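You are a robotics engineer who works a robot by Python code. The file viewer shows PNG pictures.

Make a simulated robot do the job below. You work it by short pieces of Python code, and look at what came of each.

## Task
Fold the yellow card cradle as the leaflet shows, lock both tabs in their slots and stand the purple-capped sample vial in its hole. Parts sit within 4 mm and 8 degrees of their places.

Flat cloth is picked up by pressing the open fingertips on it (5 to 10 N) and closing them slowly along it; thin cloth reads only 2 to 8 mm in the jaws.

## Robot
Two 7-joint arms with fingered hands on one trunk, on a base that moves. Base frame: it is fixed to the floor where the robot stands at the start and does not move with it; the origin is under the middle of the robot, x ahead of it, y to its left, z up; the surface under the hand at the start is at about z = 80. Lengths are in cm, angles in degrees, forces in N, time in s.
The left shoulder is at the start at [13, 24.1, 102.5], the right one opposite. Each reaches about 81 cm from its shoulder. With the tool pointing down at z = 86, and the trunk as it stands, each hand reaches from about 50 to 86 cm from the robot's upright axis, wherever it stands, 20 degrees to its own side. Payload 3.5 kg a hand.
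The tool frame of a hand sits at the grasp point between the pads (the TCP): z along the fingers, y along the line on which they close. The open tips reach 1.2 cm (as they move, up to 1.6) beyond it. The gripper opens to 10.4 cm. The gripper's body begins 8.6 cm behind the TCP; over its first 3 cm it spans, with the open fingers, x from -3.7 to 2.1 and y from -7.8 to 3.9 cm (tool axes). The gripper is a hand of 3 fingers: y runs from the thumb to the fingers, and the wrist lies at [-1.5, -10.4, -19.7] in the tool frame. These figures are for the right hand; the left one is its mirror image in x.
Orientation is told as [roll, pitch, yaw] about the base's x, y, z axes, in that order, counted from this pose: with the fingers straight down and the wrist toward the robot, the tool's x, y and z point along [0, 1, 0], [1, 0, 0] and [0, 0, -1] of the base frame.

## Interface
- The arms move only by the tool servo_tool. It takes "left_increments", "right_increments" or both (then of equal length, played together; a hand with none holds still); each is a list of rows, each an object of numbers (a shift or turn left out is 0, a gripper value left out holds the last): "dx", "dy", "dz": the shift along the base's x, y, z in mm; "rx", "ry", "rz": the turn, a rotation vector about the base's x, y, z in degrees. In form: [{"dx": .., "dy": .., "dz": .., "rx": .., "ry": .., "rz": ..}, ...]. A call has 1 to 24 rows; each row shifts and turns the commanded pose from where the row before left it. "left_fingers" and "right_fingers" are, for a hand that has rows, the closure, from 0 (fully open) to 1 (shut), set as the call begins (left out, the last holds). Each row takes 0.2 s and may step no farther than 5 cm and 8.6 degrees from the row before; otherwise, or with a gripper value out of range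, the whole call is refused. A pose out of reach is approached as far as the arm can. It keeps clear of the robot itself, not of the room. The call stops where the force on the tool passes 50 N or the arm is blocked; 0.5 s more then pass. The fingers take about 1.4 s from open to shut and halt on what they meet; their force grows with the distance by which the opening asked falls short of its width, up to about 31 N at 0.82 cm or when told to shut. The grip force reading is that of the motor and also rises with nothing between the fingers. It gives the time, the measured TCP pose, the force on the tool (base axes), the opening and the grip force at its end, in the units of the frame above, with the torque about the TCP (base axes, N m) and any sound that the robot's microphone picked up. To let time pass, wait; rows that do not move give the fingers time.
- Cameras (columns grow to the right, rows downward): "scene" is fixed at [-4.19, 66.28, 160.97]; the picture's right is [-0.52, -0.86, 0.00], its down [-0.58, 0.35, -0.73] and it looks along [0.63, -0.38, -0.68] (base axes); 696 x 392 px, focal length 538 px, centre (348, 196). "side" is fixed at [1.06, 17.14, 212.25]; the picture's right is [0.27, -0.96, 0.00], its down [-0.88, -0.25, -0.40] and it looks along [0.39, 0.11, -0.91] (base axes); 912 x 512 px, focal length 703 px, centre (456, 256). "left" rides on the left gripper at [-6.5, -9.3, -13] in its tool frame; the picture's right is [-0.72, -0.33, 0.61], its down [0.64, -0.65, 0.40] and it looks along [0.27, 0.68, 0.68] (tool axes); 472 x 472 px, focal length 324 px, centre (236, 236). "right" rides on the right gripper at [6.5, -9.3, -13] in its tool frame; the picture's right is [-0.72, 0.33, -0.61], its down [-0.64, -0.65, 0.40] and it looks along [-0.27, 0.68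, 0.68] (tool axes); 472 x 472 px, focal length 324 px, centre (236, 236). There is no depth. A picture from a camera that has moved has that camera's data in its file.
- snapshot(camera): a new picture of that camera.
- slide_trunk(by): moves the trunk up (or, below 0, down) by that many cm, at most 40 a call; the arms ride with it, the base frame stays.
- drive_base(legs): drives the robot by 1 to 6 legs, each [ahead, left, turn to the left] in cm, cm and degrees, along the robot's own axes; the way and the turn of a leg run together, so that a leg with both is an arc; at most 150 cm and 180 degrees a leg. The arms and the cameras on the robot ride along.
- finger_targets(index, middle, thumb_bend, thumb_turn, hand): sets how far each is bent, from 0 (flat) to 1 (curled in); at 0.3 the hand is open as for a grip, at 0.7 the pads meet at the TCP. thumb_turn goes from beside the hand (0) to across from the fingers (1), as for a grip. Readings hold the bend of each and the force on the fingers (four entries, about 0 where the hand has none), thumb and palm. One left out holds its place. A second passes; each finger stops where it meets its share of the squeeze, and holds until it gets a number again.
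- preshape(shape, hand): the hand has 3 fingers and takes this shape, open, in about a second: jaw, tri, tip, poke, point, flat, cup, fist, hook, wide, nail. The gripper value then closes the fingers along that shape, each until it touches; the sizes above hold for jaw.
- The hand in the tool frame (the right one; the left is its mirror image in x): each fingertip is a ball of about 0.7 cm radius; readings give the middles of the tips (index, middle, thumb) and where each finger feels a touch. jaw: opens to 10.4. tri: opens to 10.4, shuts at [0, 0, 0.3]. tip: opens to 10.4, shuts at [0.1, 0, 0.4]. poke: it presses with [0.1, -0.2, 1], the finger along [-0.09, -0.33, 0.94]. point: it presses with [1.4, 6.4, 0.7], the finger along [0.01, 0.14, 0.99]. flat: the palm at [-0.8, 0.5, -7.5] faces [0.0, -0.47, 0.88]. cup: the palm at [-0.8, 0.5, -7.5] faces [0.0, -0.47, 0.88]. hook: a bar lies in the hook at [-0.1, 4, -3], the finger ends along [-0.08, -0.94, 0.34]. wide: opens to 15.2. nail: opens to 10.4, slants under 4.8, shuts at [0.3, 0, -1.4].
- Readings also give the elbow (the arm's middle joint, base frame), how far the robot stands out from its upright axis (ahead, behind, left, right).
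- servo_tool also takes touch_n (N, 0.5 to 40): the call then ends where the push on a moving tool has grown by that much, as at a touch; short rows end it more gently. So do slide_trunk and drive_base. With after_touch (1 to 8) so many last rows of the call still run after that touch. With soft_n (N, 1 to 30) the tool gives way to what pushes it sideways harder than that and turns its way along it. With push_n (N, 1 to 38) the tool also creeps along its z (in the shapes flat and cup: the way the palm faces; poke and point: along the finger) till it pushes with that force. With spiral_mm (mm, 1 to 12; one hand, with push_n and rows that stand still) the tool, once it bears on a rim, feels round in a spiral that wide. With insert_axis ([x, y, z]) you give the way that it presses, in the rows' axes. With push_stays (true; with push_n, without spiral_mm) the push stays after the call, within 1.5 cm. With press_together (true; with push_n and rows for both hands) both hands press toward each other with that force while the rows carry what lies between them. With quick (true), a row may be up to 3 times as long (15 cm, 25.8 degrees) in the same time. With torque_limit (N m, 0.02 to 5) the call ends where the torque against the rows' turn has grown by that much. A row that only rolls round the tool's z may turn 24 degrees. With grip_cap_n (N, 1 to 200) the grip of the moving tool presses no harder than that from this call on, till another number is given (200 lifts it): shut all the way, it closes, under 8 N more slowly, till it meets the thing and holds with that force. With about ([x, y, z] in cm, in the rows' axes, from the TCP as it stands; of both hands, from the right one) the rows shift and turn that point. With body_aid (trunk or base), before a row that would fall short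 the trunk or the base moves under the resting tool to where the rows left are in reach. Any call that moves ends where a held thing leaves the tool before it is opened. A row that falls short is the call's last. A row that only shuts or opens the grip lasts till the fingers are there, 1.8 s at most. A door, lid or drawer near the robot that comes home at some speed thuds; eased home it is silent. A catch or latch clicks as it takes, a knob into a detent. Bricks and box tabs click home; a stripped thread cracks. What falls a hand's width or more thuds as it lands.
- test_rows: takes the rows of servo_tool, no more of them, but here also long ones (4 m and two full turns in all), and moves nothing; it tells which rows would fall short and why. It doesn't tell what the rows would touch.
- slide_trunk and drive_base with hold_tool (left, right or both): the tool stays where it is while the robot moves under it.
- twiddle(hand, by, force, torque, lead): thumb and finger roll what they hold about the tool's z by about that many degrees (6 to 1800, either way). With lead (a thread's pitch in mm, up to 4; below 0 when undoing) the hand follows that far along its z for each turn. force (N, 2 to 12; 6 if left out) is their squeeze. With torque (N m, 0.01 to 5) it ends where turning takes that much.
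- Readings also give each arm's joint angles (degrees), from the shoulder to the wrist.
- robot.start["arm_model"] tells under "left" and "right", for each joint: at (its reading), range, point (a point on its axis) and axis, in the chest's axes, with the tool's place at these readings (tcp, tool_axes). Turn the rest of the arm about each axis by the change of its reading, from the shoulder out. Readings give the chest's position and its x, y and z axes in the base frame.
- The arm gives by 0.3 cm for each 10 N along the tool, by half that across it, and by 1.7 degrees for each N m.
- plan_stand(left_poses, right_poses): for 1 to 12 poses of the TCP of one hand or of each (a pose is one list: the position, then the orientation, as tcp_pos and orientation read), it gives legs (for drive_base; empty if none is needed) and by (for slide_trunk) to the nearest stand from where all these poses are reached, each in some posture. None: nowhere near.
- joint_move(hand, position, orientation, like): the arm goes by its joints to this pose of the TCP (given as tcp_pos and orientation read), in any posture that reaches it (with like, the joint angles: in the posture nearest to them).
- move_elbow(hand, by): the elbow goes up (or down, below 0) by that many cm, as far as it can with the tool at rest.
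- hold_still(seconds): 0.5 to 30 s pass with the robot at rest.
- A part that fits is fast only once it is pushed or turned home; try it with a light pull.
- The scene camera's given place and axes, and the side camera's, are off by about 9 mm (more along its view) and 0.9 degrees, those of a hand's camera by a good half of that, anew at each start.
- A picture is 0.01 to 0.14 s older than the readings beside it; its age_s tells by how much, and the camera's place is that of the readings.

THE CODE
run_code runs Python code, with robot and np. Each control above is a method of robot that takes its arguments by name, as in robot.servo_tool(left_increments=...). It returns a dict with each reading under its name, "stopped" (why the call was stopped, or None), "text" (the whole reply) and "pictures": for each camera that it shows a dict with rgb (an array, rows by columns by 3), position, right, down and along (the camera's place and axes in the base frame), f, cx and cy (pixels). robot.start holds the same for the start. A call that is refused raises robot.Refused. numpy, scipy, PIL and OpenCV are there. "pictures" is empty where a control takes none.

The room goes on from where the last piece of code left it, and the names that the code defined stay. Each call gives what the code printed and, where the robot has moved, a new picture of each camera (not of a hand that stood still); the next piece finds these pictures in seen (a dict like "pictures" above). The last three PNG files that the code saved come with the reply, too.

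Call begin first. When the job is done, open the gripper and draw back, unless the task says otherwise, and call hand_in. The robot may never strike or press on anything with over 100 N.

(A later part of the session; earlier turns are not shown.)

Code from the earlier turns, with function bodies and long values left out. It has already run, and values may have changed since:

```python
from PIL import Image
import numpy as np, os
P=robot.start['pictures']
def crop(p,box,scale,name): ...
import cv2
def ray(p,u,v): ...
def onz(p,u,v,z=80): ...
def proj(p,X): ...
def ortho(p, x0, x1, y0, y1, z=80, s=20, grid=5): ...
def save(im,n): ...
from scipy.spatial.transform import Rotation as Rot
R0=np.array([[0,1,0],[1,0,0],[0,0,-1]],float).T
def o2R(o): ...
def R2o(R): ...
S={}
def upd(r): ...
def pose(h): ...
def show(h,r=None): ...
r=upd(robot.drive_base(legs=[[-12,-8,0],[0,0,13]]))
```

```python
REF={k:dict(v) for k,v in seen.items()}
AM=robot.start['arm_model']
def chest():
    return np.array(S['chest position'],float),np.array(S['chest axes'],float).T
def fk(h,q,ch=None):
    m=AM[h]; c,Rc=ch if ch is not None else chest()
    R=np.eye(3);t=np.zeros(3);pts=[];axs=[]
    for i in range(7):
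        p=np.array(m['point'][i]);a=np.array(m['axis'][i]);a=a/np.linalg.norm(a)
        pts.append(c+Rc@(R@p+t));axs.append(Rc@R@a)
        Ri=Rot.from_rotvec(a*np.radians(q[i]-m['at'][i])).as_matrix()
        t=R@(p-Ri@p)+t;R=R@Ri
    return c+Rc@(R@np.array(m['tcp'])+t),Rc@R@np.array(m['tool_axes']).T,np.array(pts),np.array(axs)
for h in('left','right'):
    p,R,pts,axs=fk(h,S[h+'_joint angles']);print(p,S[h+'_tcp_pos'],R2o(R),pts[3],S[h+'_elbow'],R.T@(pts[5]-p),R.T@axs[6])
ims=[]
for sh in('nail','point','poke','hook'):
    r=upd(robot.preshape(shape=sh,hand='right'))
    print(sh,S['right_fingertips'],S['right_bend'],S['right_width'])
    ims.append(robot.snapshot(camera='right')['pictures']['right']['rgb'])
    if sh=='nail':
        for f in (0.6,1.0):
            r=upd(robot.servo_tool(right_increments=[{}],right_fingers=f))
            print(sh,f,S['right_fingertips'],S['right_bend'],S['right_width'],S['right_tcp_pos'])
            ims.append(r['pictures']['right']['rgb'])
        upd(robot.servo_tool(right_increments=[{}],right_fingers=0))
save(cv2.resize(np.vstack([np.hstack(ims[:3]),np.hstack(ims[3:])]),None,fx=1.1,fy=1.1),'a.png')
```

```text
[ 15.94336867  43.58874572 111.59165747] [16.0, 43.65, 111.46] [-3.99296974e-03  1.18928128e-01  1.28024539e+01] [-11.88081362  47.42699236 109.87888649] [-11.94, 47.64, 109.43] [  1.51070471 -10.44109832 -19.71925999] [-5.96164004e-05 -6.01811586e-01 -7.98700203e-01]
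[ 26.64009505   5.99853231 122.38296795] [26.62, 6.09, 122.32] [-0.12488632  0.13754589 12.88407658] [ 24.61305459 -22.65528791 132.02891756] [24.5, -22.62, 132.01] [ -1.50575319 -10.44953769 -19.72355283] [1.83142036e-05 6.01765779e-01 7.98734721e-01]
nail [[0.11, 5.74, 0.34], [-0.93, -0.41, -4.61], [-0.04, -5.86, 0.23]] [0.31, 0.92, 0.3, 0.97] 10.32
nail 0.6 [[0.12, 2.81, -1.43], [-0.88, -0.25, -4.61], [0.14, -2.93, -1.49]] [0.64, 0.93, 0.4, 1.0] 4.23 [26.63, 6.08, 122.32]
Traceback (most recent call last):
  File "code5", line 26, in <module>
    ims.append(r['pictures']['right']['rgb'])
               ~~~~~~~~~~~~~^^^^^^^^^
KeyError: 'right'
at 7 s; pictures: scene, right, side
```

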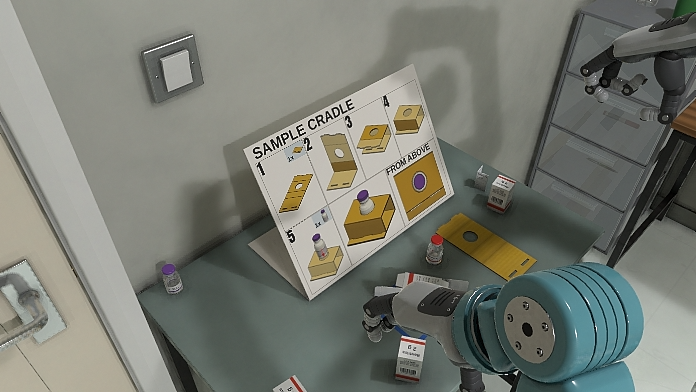

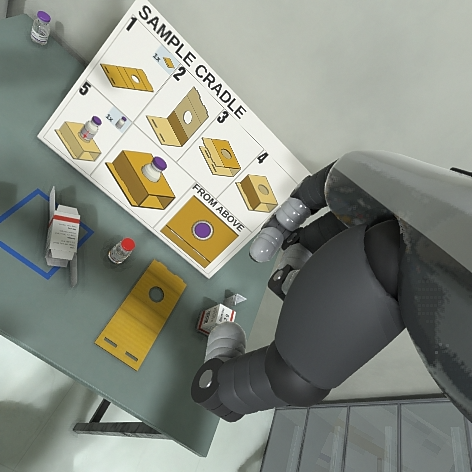

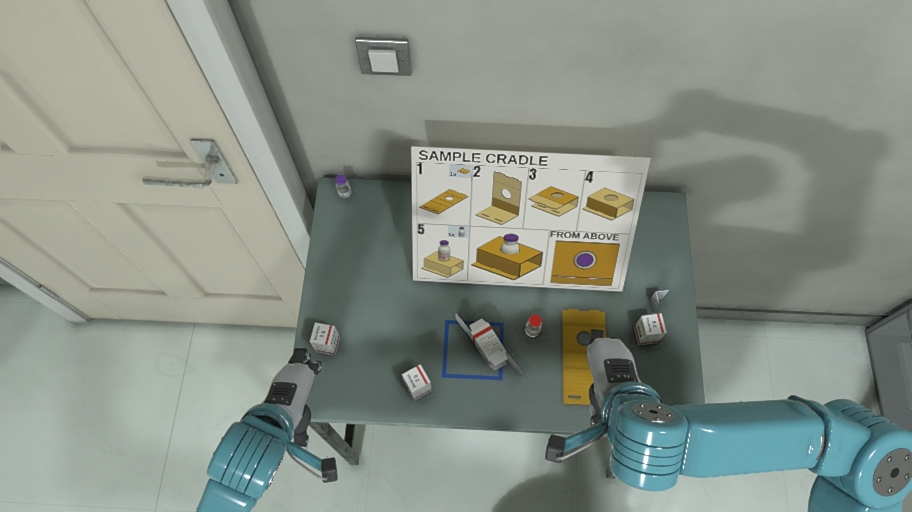

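```python
def snap(c): return robot.snapshot(camera=c)['pictures'][c]
def mkrows(p0,Ra,way,step=4.0,astep=7.5,nmin=1):
    rows=[];p=np.array(p0,float);R=Ra
    for (p1,R1) in way:
        p1=np.array(p1,float)
        rv=Rot.from_matrix(R1@R.T).as_rotvec(degrees=True);d=p1-p
        n=max(nmin,int(np.ceil(np.linalg.norm(d)/step)),int(np.ceil(np.linalg.norm(rv)/astep)))
        for i in range(n):
            rows.append(dict(dx=d[0]*10/n,dy=d[1]*10/n,dz=d[2]*10/n,rx=rv[0]/n,ry=rv[1]/n,rz=rv[2]/n))
        p=p1;R=R1
    return [{k:float(v) for k,v in r.items()} for r in rows]
def asR(h,R):
    if R is None: return pose(h)[1]
    R=np.array(R,float)
    return o2R(R) if R.shape==(3,) else R
def path(h,way,step=4.0,astep=7.5,fingers=None,quiet=False,**kw):
    p0,Ra=pose(h)
    way=[(p,asR(h,R)) for p,R in way]
    rows=mkrows(p0,Ra,way,step,astep)
    for i in range(0,len(rows),24):
        a={h+'_increments':rows[i:i+24]}
        if fingers is not None and i==0: a[h+'_fingers']=fingers
        r=upd(robot.servo_tool(**a,**kw))
        if r['stopped']: break
    if not quiet: show(h)
    return r
def go(h,p,R=None,**kw): return path(h,[(p,R)],**kw)
def test(h,way):
    p0,Ra=pose(h)
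    rows=mkrows(p0,Ra,[(p,asR(h,R)) for p,R in way],400,170)
    print(robot.test_rows(**{h+'_increments':rows})['text'])
def camat(h,p,R):
    s=1 if h=='right' else -1
    c=REF[h]; pr,Rr=REFPOSE[h]
    d=dict(c); d['position']=np.array(p)+R@(Rr.T@(c['position']-pr))
    for k in('right','down','along'): d[k]=R@Rr.T@c[k]
    return d
REFPOSE={'left':(np.array([16.0,43.65,111.46]),o2R([0,.1,12.8])),'right':(np.array([26.62,6.09,122.32]),o2R([-.2,.1,12.7]))}
pr=np.array([26,-6,112.])
for p,o in [([30,9,111],[0,-40,-60]),([32,8,109],[0,-40,-55]),([30,8,109],[0,-35,-50])]:
    c=camat('left',p,o2R(o)); print(c['position'],c['along'],proj(c,pr),np.linalg.norm(c['position']-pr))
    test('left',[(p,o)])
test('right',[(pr,[0,0,13])])
```

```text
[ 16.65893208  19.27326609 114.96464508] [ 0.71227706 -0.69710701 -0.08123364] [356.5091686  141.53062552] 27.10687457263431
every row is in reach
left fingertips at the last pose, as now bent (base frame): [[31.8, 4.7, 114.5], [33.3, 5.4, 114.5], [27.8, 12.8, 107.0]]
[ 17.81432473  17.07142252 112.96464508] [ 0.77032351 -0.63237527 -0.08123364] [371.30848251  94.44323106] 24.499517485378245
every row is in reach
left fingertips at the last pose, as now bent (base frame): [[34.2, 3.9, 112.5], [35.6, 4.7, 112.5], [29.5, 11.6, 105.0]]
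[ 15.33786677  15.49046018 114.3063505 ] [ 0.81560862 -0.5546092  -0.16458104] [353.66263625  96.03378887] 24.100626882744496
every row is in reach
left fingertips at the last pose, as now bent (base frame): [[32.7, 3.8, 112.1], [34.1, 4.8, 112.0], [27.0, 11.6, 105.4]]
every row is in reach
right fingertips at the last pose, as now bent (base frame): [[28.7, -5.3, 113.3], [26.0, -7.0, 116.6], [23.2, -6.6, 113.4]]
at 7 s; pictures: scene, side
```

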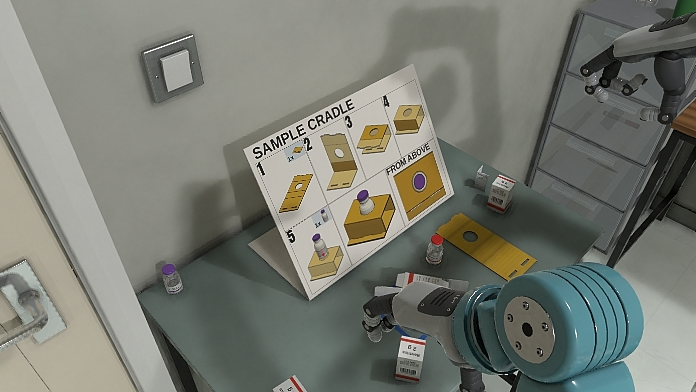

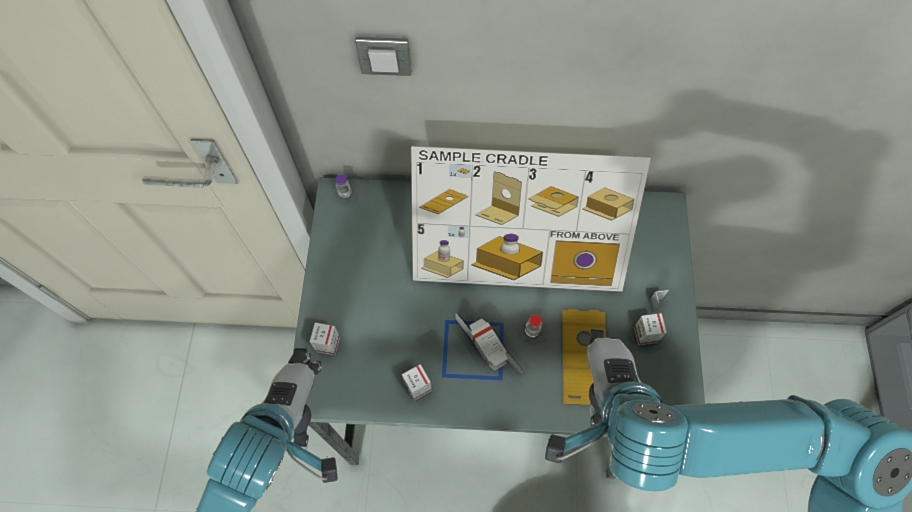

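```python
go('right',[28,-4,111],[0,0,24])
go('left',[31,9,109],[0,-40,-55])
ims=[]
def side_view(label):
    p=snap('left'); c=proj(p,np.array(S['right_tcp_pos'])+[0,0,3])
    # rectify onto tool y-z plane
    P0,R=pose('right'); s=32
    yy=9-(np.arange(18*s)+.5)/s; zz=-11+(np.arange(14*s)+.5)/s
    Y,Z=np.meshgrid(yy,zz)
    X=P0+Y[...,None]*R[:,1]+Z[...,None]*R[:,2]
    uv=proj(p,X)
    im=cv2.remap(np.ascontiguousarray(p['rgb']),(uv[...,0]-.5).astype(np.float32),(uv[...,1]-.5).astype(np.float32),cv2.INTER_CUBIC)
    for t in S['right_fingertips']:
        cv2.circle(im,(int((9-t[1])*s),int((t[2]+11)*s)),int(.7*s),(255,0,0),1)
    cv2.putText(im,label,(5,20),0,.7,(255,0,0),2)
    print(label,S['right_fingertips'],S['right_bend'],S['right_width'])
    return im
ims.append(side_view('nail .6'))
upd(robot.servo_tool(right_increments=[{}],right_fingers=0.9)); ims.append(side_view('nail .9'))
upd(robot.servo_tool(right_increments=[{}],right_fingers=0.0)); ims.append(side_view('nail 0'))
for sh in('point','poke','hook'):
    upd(robot.preshape(shape=sh,hand='right')); ims.append(side_view(sh))
save(np.vstack([np.hstack(ims[:2]),np.hstack(ims[2:4]),np.hstack(ims[4:])]),'a.png')
```

```text
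right pos [27.86, -4.05, 111.06] ori [0.0, -0.1, 24.1] F [0.8, -1.0, -0.4] M [-0.03, 0.01, -0.03] w 4.25 ff [0.0, 0.0, 0.0, 0.1, 0.0, 0.0] q [134.6, 29.5, -81.4, 125.9, -89.0, 90.6, -92.8] elb [27.49, -36.14, 128.18] stopped None
left pos [31.1, 9.09, 108.97] ori [0.3, -40.1, -55.1] F [-0.3, 0.5, -0.1] M [0.02, 0.02, -0.01] w 10.38 ff [0.0, 0.1, 0.0, 0.0, 0.0, 0.0] q [58.8, 45.6, -26.0, 128.3, 87.9, -53.4, -4.0] elb [4.56, 41.86, 99.46] stopped None
nail .6 [[0.12, 2.81, -1.43], [-0.88, -0.25, -4.61], [0.14, -2.93, -1.49]] [0.63, 0.93, 0.42, 1.0] 4.25
nail .9 [[0.27, 1.17, -1.41], [-0.89, -0.42, -4.78], [0.29, -1.25, -1.48]] [0.74, 0.93, 0.5, 1.0] 0.98
nail 0 [[0.03, 5.93, 0.19], [-0.89, -0.42, -4.78], [-0.04, -6.02, 0.23]] [0.3, 0.93, 0.33, 0.97] 9.91
point [[1.39, 6.15, 0.06], [-0.92, -0.77, -5.22], [1.8, 3.23, -2.79]] [0.27, 0.97, 1.0, 0.64] 0.01
poke [[0.14, 0.61, 0.41], [-0.95, -0.41, -4.56], [1.09, 0.17, -3.94]] [0.68, 0.91, 1.0, 0.94] 0.01
hook [[0.81, 3.51, -1.47], [-1.08, 3.88, -0.75], [5.01, 4.94, -4.19]] [0.57, 0.5, 0.33, 0.13] 4.01
at 22 s; pictures: scene, right, left, side, a.png
```

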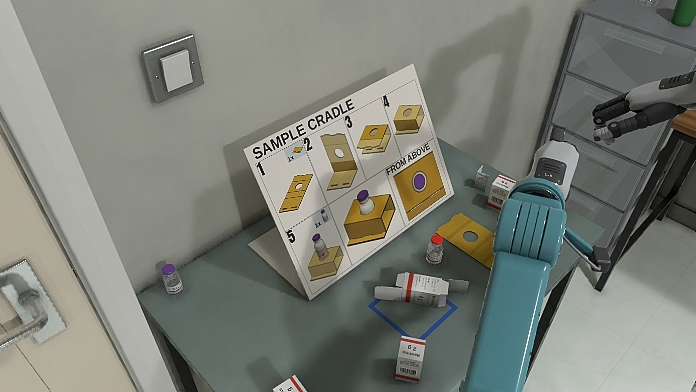

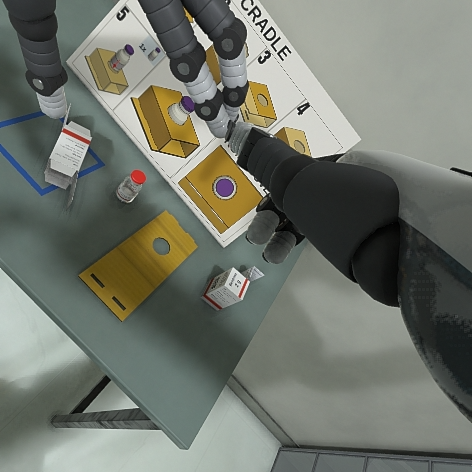

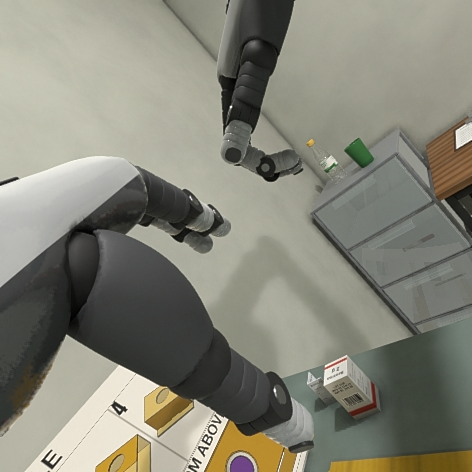

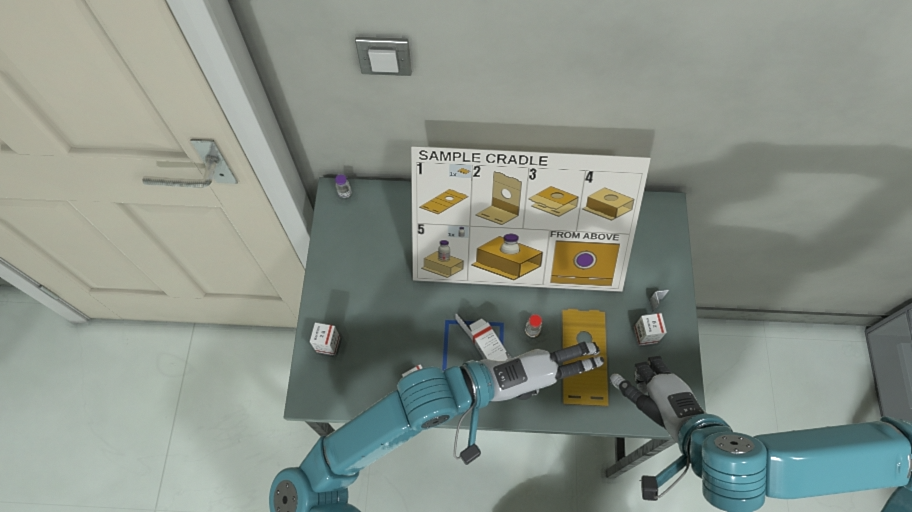

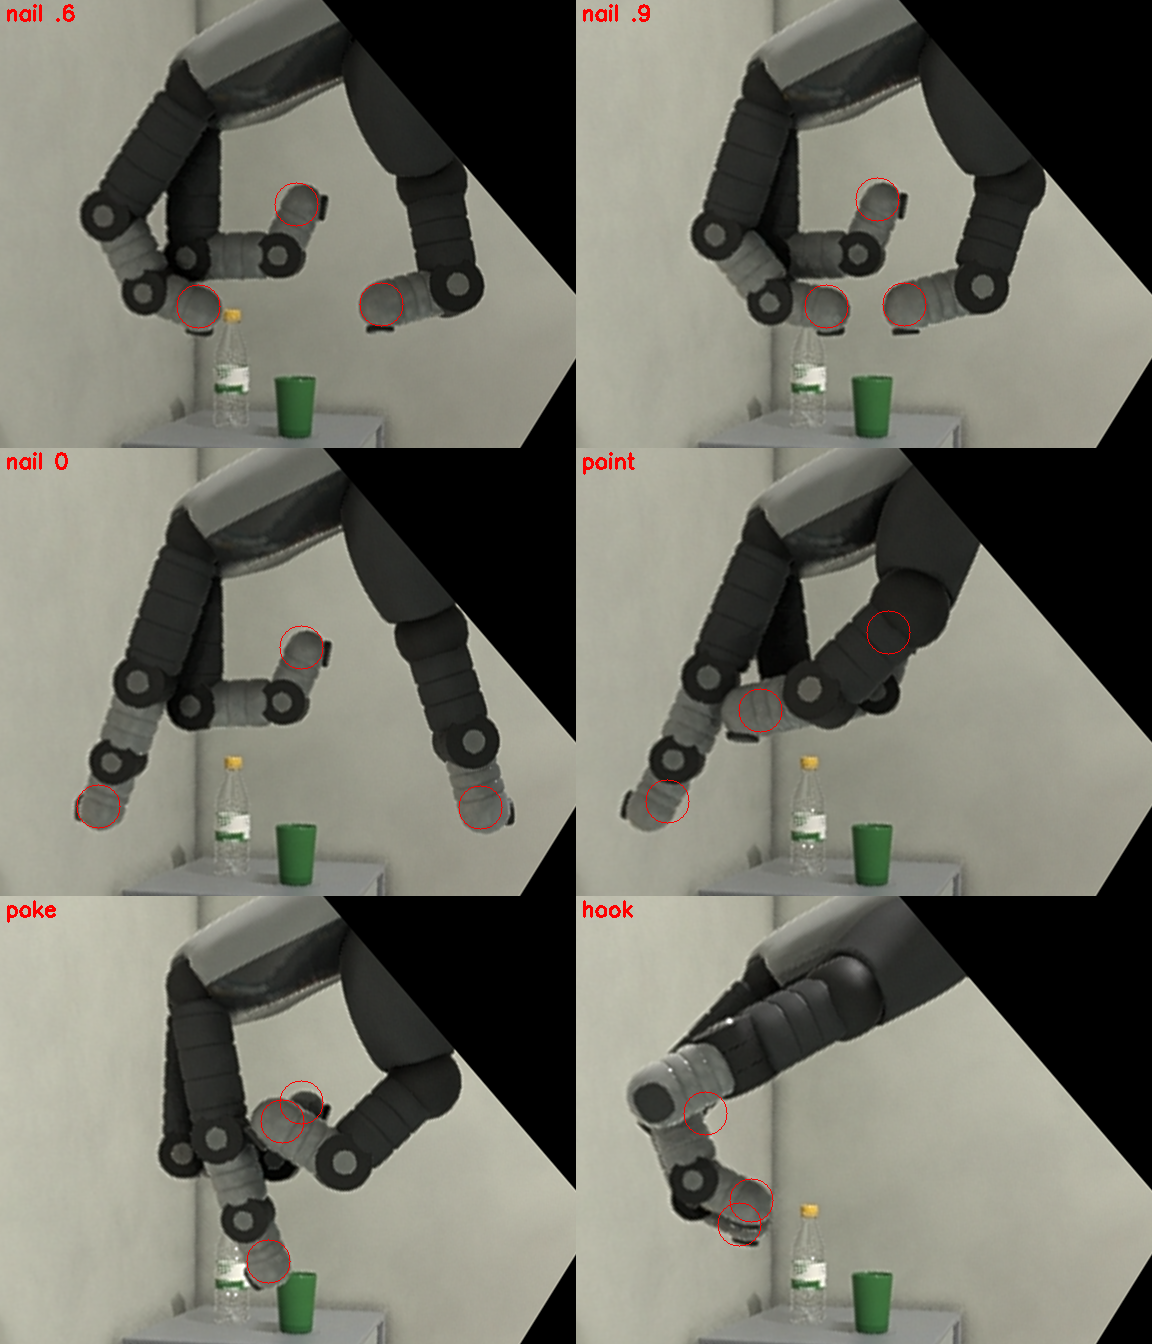

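```python
go('left',[24,22,104],[0,-25,-35])
upd(robot.preshape(shape='tip',hand='right'))
CAL=[]
def calshot(h):
    p=snap(h); p['pose']=pose(h); p['hand']=h; CAL.append(p); return p
for p,o in [([42,-5,100],[0,0,13]),([41,-6,92],[0,0,13]),([44,-4,92],[0,0,45]),([36,-6,90],[0,-20,40])]:
    go('right',p,o); calshot('right')
save(np.vstack([np.hstack([CAL[0]['rgb'],CAL[1]['rgb']]),np.hstack([CAL[2]['rgb'],CAL[3]['rgb']])]),'a.png')
save(np.hstack([ortho(c,32,56,-4,12,z=80.15,s=25) for c in CAL]),'b.png')
```

```text
left pos [23.73, 21.9, 103.88] ori [0.1, -24.9, -35.1] F [0.1, -0.7, 0.6] M [-0.01, -0.05, 0.03] w 10.38 ff [0.1, 0.0, 0.0, 0.0, 0.0, 0.0] q [18.7, 72.5, 13.5, 141.2, 91.6, -54.9, 3.9] elb [-11.06, 46.68, 104.7] stopped None
right pos [42.07, -4.98, 100.07] ori [0.2, -0.3, 13.3] F [0.5, 0.3, 0.4] M [0.06, 0.01, 0.0] w 10.09 ff [0.0, 0.0, 0.0, 0.1, 0.0, 0.0] q [120.6, 32.1, -97.4, 113.0, -111.2, 80.3, -96.6] elb [30.54, -36.78, 120.32] stopped None
right pos [41.28, -6.15, 91.74] ori [0.1, 0.3, 12.9] F [-0.4, -0.6, -0.7] M [-0.02, 0.0, -0.04] w 10.09 ff [0.0, 0.0, 0.0, 0.0, 0.0, 0.0] q [111.3, 33.3, -103.8, 117.2, -123.7, 76.5, -89.3] elb [31.17, -37.66, 116.87] stopped None
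right pos [43.84, -3.81, 91.94] ori [0.0, -0.1, 45.1] F [-0.6, 0.2, 1.0] M [0.02, 0.02, 0.03] w 10.09 ff [0.1, 0.0, 0.0, 0.1, 0.0, 0.0] q [110.2, 36.9, -103.3, 107.3, -112.9, 52.4, -131.5] elb [30.55, -39.23, 116.24] stopped None
right pos [35.98, -6.03, 90.03] ori [0.0, -20.3, 39.8] F [0.4, 0.7, -0.3] M [0.01, -0.01, -0.02] w 10.09 ff [0.0, 0.0, 0.0, 0.1, 0.0, 0.0] q [96.7, 49.1, -104.5, 138.7, -163.6, 63.4, -96.1] elb [28.01, -45.01, 110.49] stopped None
at 32 s; pictures: scene, right, left, side, a.png, b.png
```

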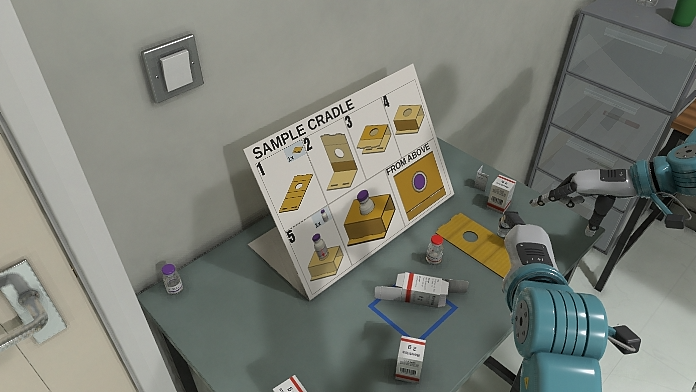

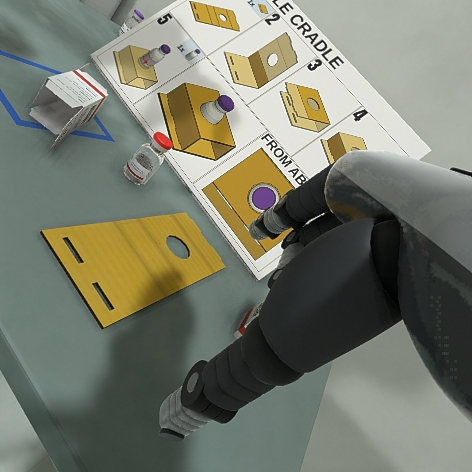

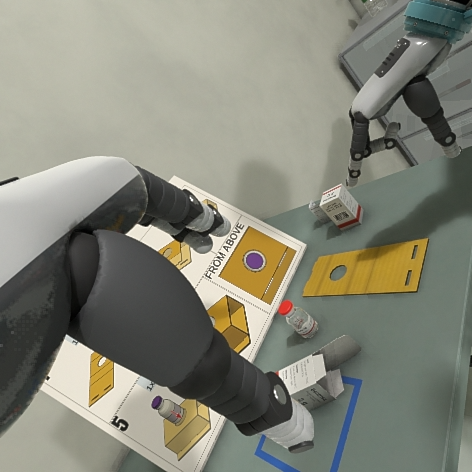

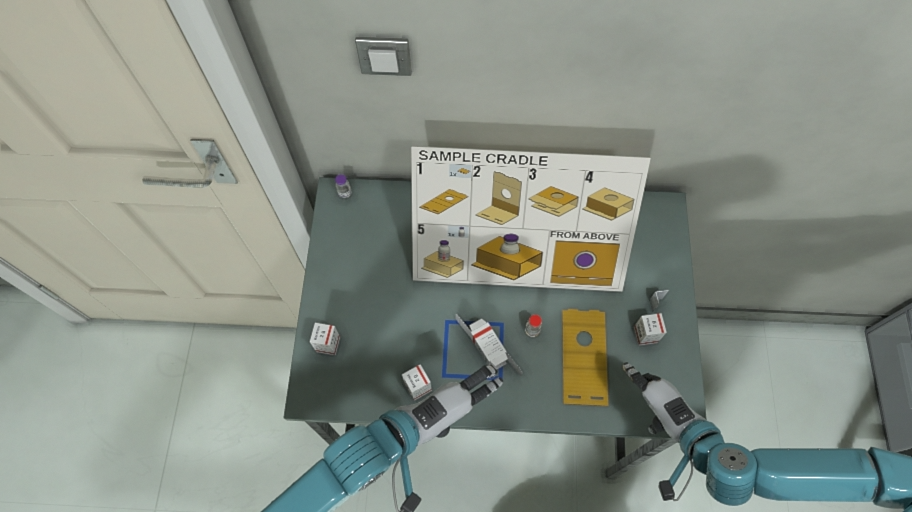

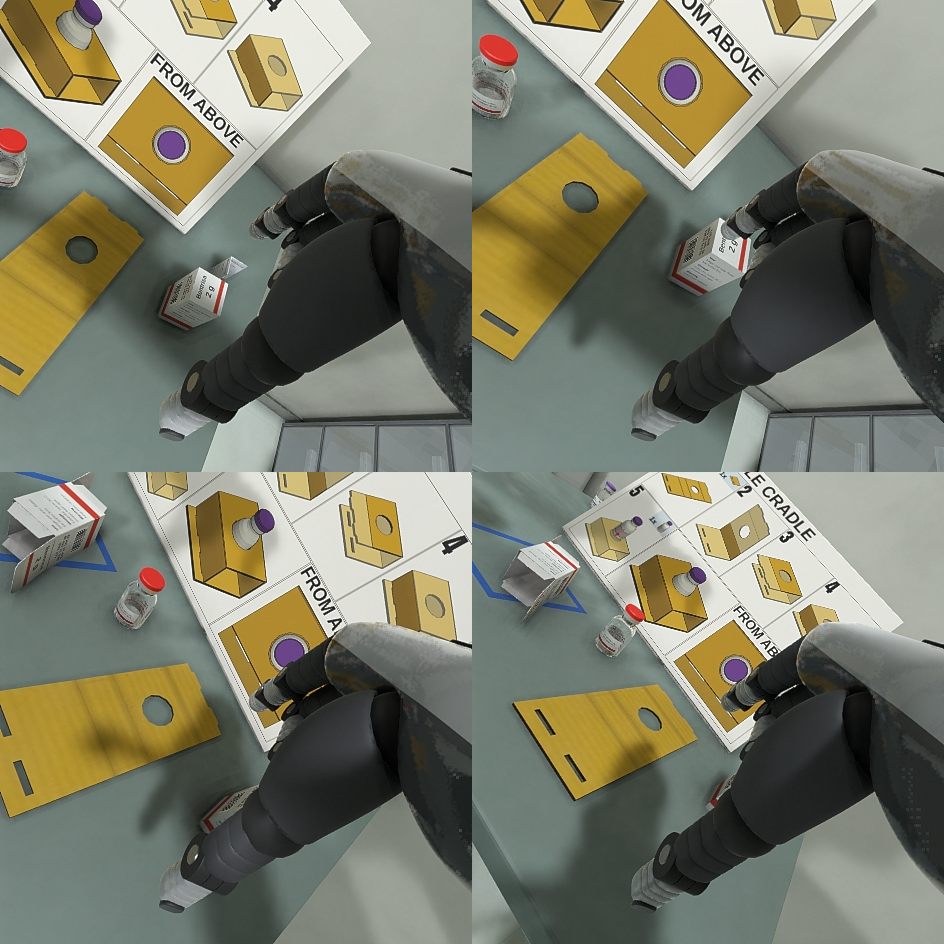

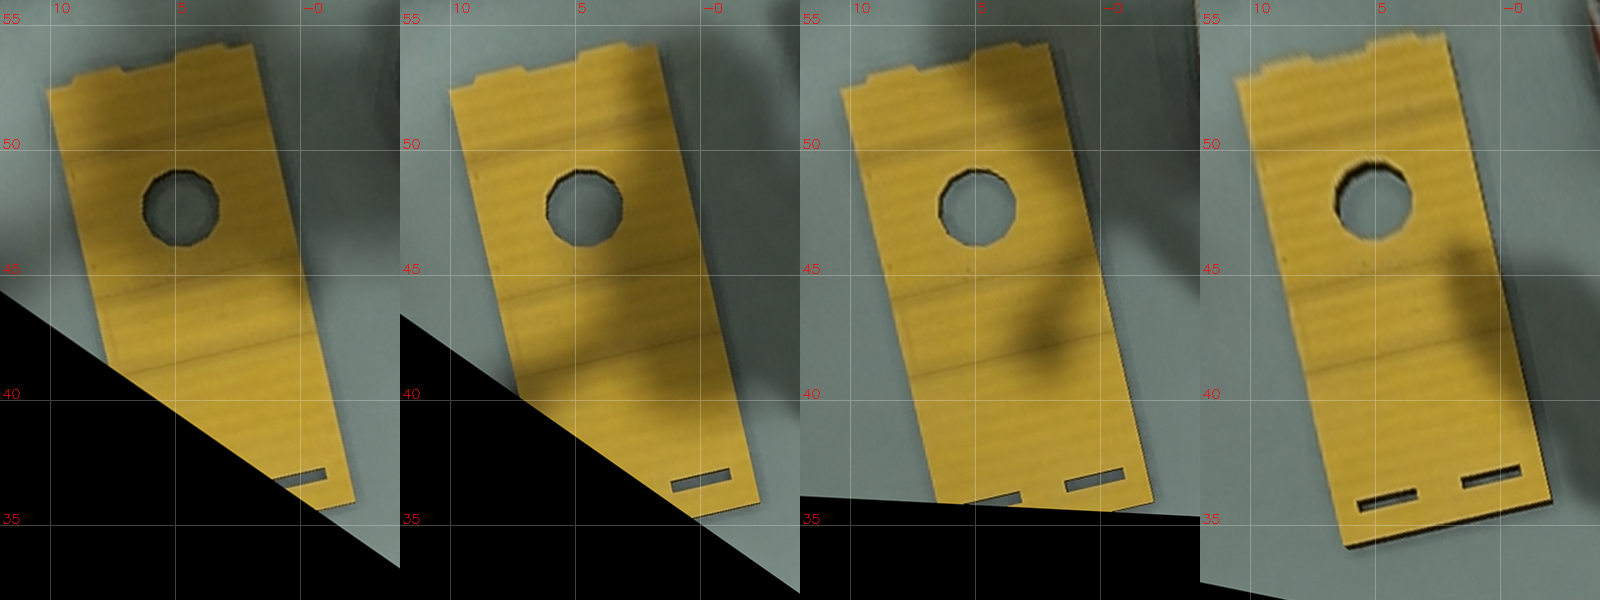

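```python
calshot('left')
go('right',[34,-12,98],[0,-10,30],quiet=True); calshot('right')
for p,o in [([33,14,95],[0,-15,-35]),([38,10,93],[0,0,-20]),([38,12,95],[0,-10,-70])]:
    go('left',p,o); calshot('left')
save(np.vstack([np.hstack([CAL[4]['rgb'],CAL[6]['rgb']]),np.hstack([CAL[7]['rgb'],CAL[8]['rgb']])]),'a.png')
save(np.hstack([ortho(c,32,56,-4,12,z=80.3,s=20) for c in CAL[4:]]),'b.png')
crop(CAL[3],(30,200,240,340),6,'c.png')
```

```text
left pos [33.05, 13.97, 95.19] ori [-0.1, -15.0, -34.9] F [0.2, -0.3, -0.7] M [0.01, 0.0, -0.01] w 10.38 ff [0.0, 0.0, 0.0, 0.1, 0.1, 0.0] q [54.6, 44.8, -36.0, 128.0, 60.2, -70.6, 14.0] elb [3.91, 41.03, 97.76] stopped None
left pos [38.07, 10.0, 92.9] ori [0.0, -0.1, -19.8] F [-1.0, 0.2, -0.6] M [-0.03, 0.04, 0.0] w 10.38 ff [0.1, 0.0, 0.1, 0.0, 0.0, 0.0] q [68.0, 25.4, -49.0, 112.0, 46.8, -90.6, 30.3] elb [12.95, 33.65, 98.67] stopped None
left pos [38.04, 12.07, 95.16] ori [0.1, -10.4, -70.1] F [0.5, -0.5, -0.2] M [-0.03, 0.01, -0.02] w 10.38 ff [0.1, 0.1, 0.0, 0.1, 0.1, 0.0] q [68.4, 29.5, -39.6, 93.8, 87.9, -81.8, -34.3] elb [12.07, 35.57, 99.92] stopped None
at 37 s; pictures: scene, right, left, side, a.png, b.png, c.png
```

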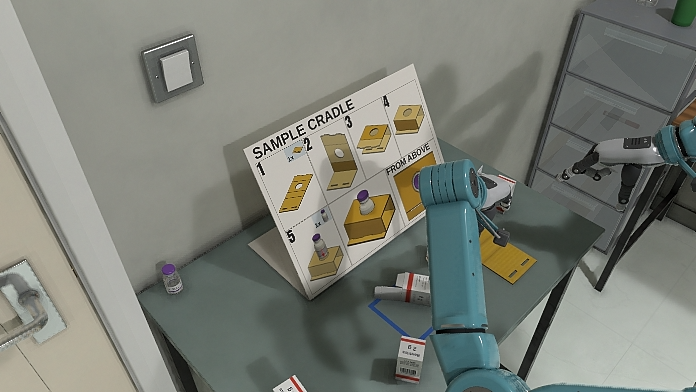

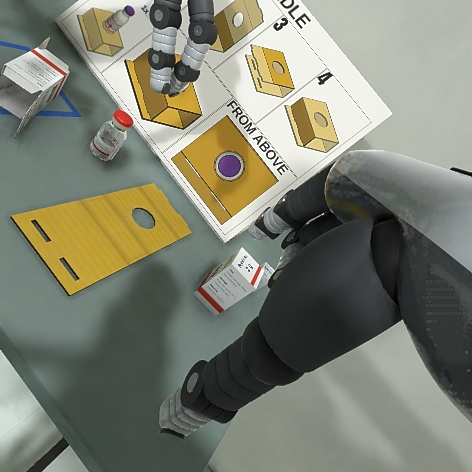

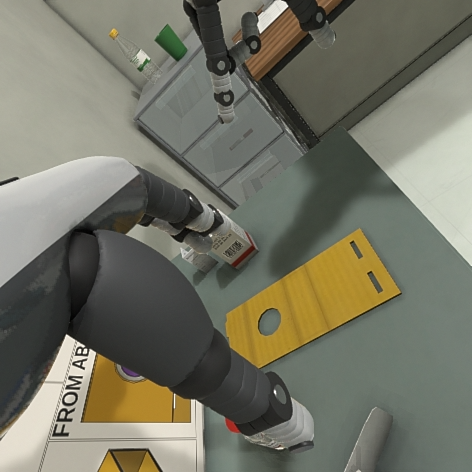

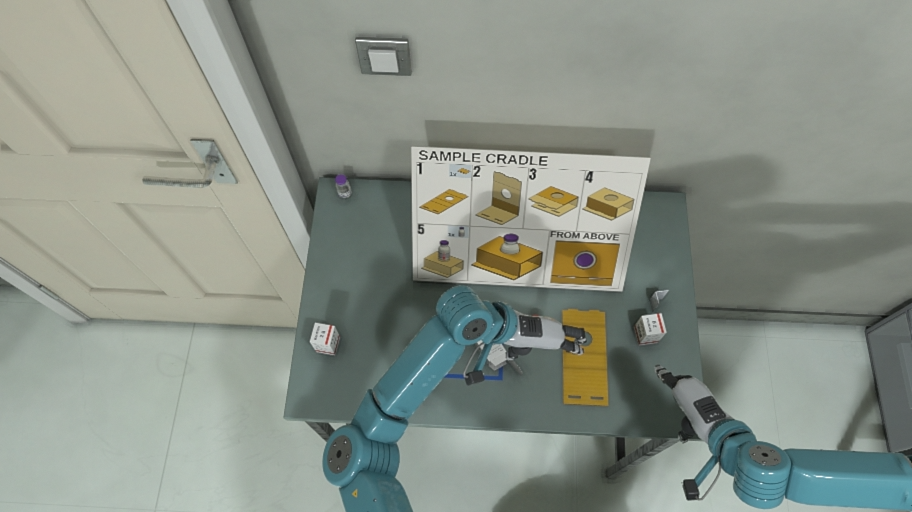

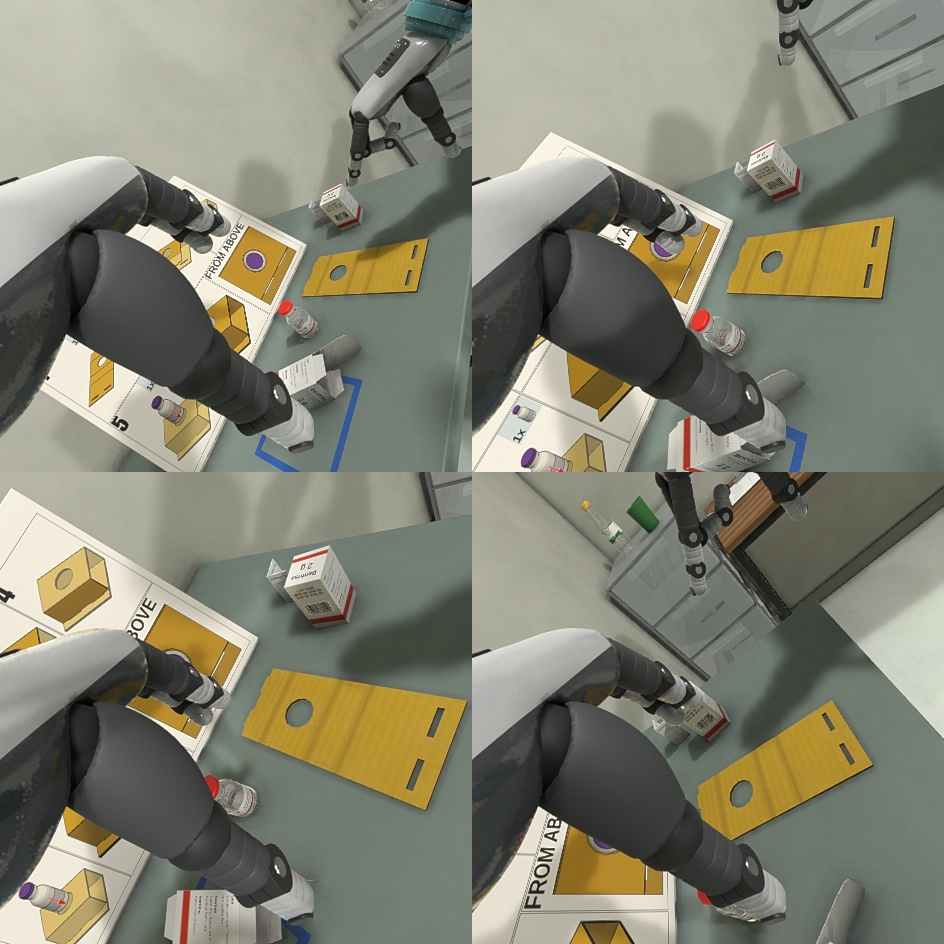

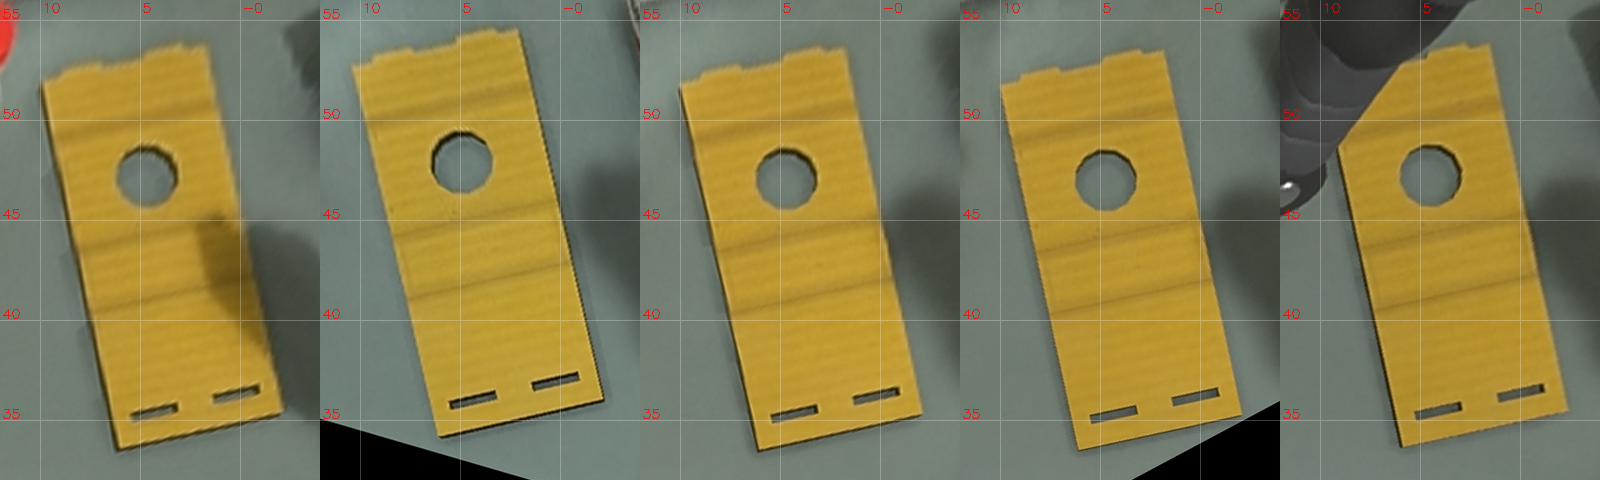

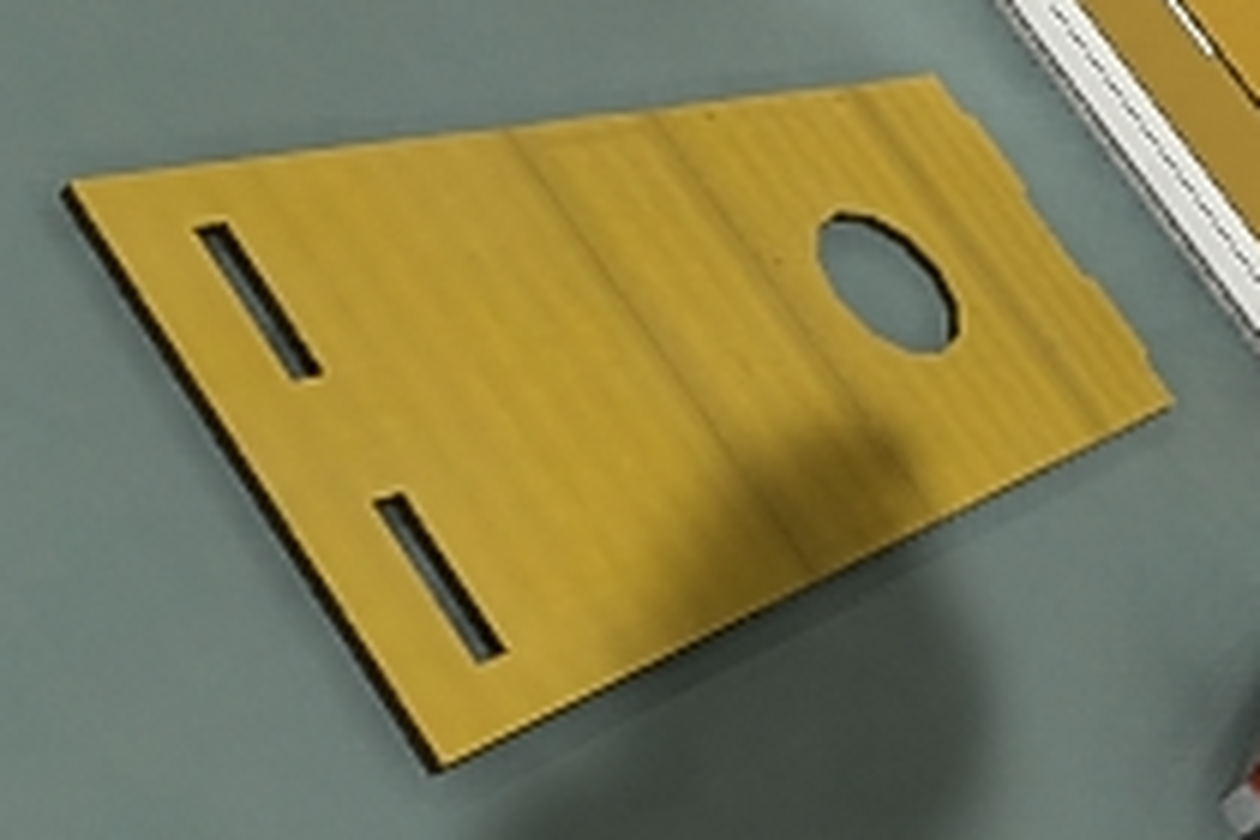

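```python
go('left',[27,20,102],[0,-20,-35],quiet=True)
upd(robot.servo_tool(right_increments=[{}],right_fingers=0.6))
go('right',[39,-9,86],[0,0,25])
def tips(h):
    p,R=pose(h); return np.array([p+R@np.array(t) for t in S[h+'_fingertips']])
print(S['right_fingertips'],tips('right'))
go('right',[39,-9,82.2],[0,0,25])
r=upd(robot.servo_tool(right_increments=[dict(dz=-1.0)]*20,touch_n=1.5)); print(r['text']); print(tips('right'))
r=upd(robot.hold_still(seconds=1)); show('right'); print(tips('right'))
```

```text
right pos [39.12, -9.0, 86.05] ori [-0.1, 0.3, 25.0] F [-0.1, 0.2, 0.6] M [0.03, 0.0, -0.02] w 4.15 ff [0.1, 0.0, 0.0, 0.0, 0.1, 0.0] q [100.5, 42.9, -104.0, 123.7, -135.6, 68.5, -99.4] elb [29.48, -42.29, 111.99] stopped None
[[-0.01, 2.68, 0.41], [-0.91, -0.47, -4.74], [0.02, -2.9, 0.33]] [[ 41.55145464  -7.8780174   85.62599131]
 [ 39.09762763 -10.0053767   90.79397694]
 [ 36.48196836 -10.20870233  85.73515442]]
right pos [38.8, -9.07, 82.04] ori [0.0, 0.3, 25.0] F [-0.1, -0.3, -0.1] M [0.01, 0.0, 0.03] w 4.15 ff [0.0, 0.0, 0.1, 0.0, 0.0, 0.1] q [95.2, 42.0, -106.2, 121.6, -142.5, 66.3, -97.2] elb [30.09, -41.79, 109.6] stopped None
clock: 44.8
left_tcp_pos: [26.92, 19.91, 101.96]
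left_orientation: [-0.2, -19.8, -34.7]
left_force: [-0.6, -0.2, -0.2]
left_moment: [0.0, -0.02, -0.04]
left_width: 10.38
left_grip_force: 0.0
left_shape: jaw
left_bend: [0.3, 0.3, 0.3, 0.97]
left_finger forces: [0.0, 0.1, 0.0, 0.0, 0.0, 0.0]
left_fingertips: [[-0.58, 5.77, 0.21], [1.08, 5.92, 0.36], [-0.02, -5.91, 0.14]]
left_joint angles: [44.9, 62.6, -13.7, 137.2, 80.6, -65.9, 10.3]
left_elbow: [-4.21, 45.43, 102.32]
right_tcp_pos: [38.8, -8.99, 81.22]
right_orientation: [0.0, 0.2, 25.0]
right_force: [0.1, 0.7, 0.9]
right_moment: [0.01, 0.03, 0.01]
right_width: 4.19
right_grip_force: 0.1
right_shape: tip
right_bend: [0.53, 0.93, 0.53, 1.0]
right_finger forces: [0.5, 0.0, 0.1, 0.0, 0.0, 0.0]
right_fingertips: [[0.02, 2.8, 0.32], [-0.91, -0.47, -4.74], [0.02, -2.9, 0.33]]
right_touch: [[0.32, 2.99, 1.23], -, -]
right_joint angles: [94.1, 41.7, -106.5, 121.2, -144.2, 66.1, -96.5]
right_elbow: [29.63, -41.45, 109.22]
right joints allow a turn about the tool's z of: [310.0, -50.0]
trunk travel left (down, up): [-22.6, 52.8]
robot x, y, heading: [-11.68, -7.41, 12.7]
stands out: [54.1, 24.0, 58.2, 48.8]
chest position: [-4.99, -6.42, 113.27]
chest axes: [[0.9565, 0.2177, -0.1943], [-0.222, 0.9751, 0.0], [0.1894, 0.0431, 0.9809]]
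stopped in row 10 (right hand): the force on the tool changed by as much as was asked; the commanded pose now lies on the row's line, as far along as the tool got
[[ 41.32818162  -7.78902199  80.89022813]
 [ 38.77361604 -10.00637695  85.96161173]
 [ 36.16222708 -10.19794616  80.9001249 ]]
right pos [38.81, -9.0, 81.22] ori [0.0, 0.1, 24.9] F [0.4, 0.3, 0.9] M [0.04, -0.03, 0.02] w 4.24 ff [0.3, 0.1, 0.1, 0.1, 0.1, 0.0] q [94.1, 41.7, -106.5, 121.1, -144.2, 66.1, -96.5] elb [29.63, -41.45, 109.22] stopped None
[[ 41.34079207  -7.80319579  80.89511357]
 [ 38.7743364  -10.01981342  85.96081308]
 [ 36.17063323 -10.20310362  80.89506195]]
at 46 s; pictures: scene, right, left, side
```

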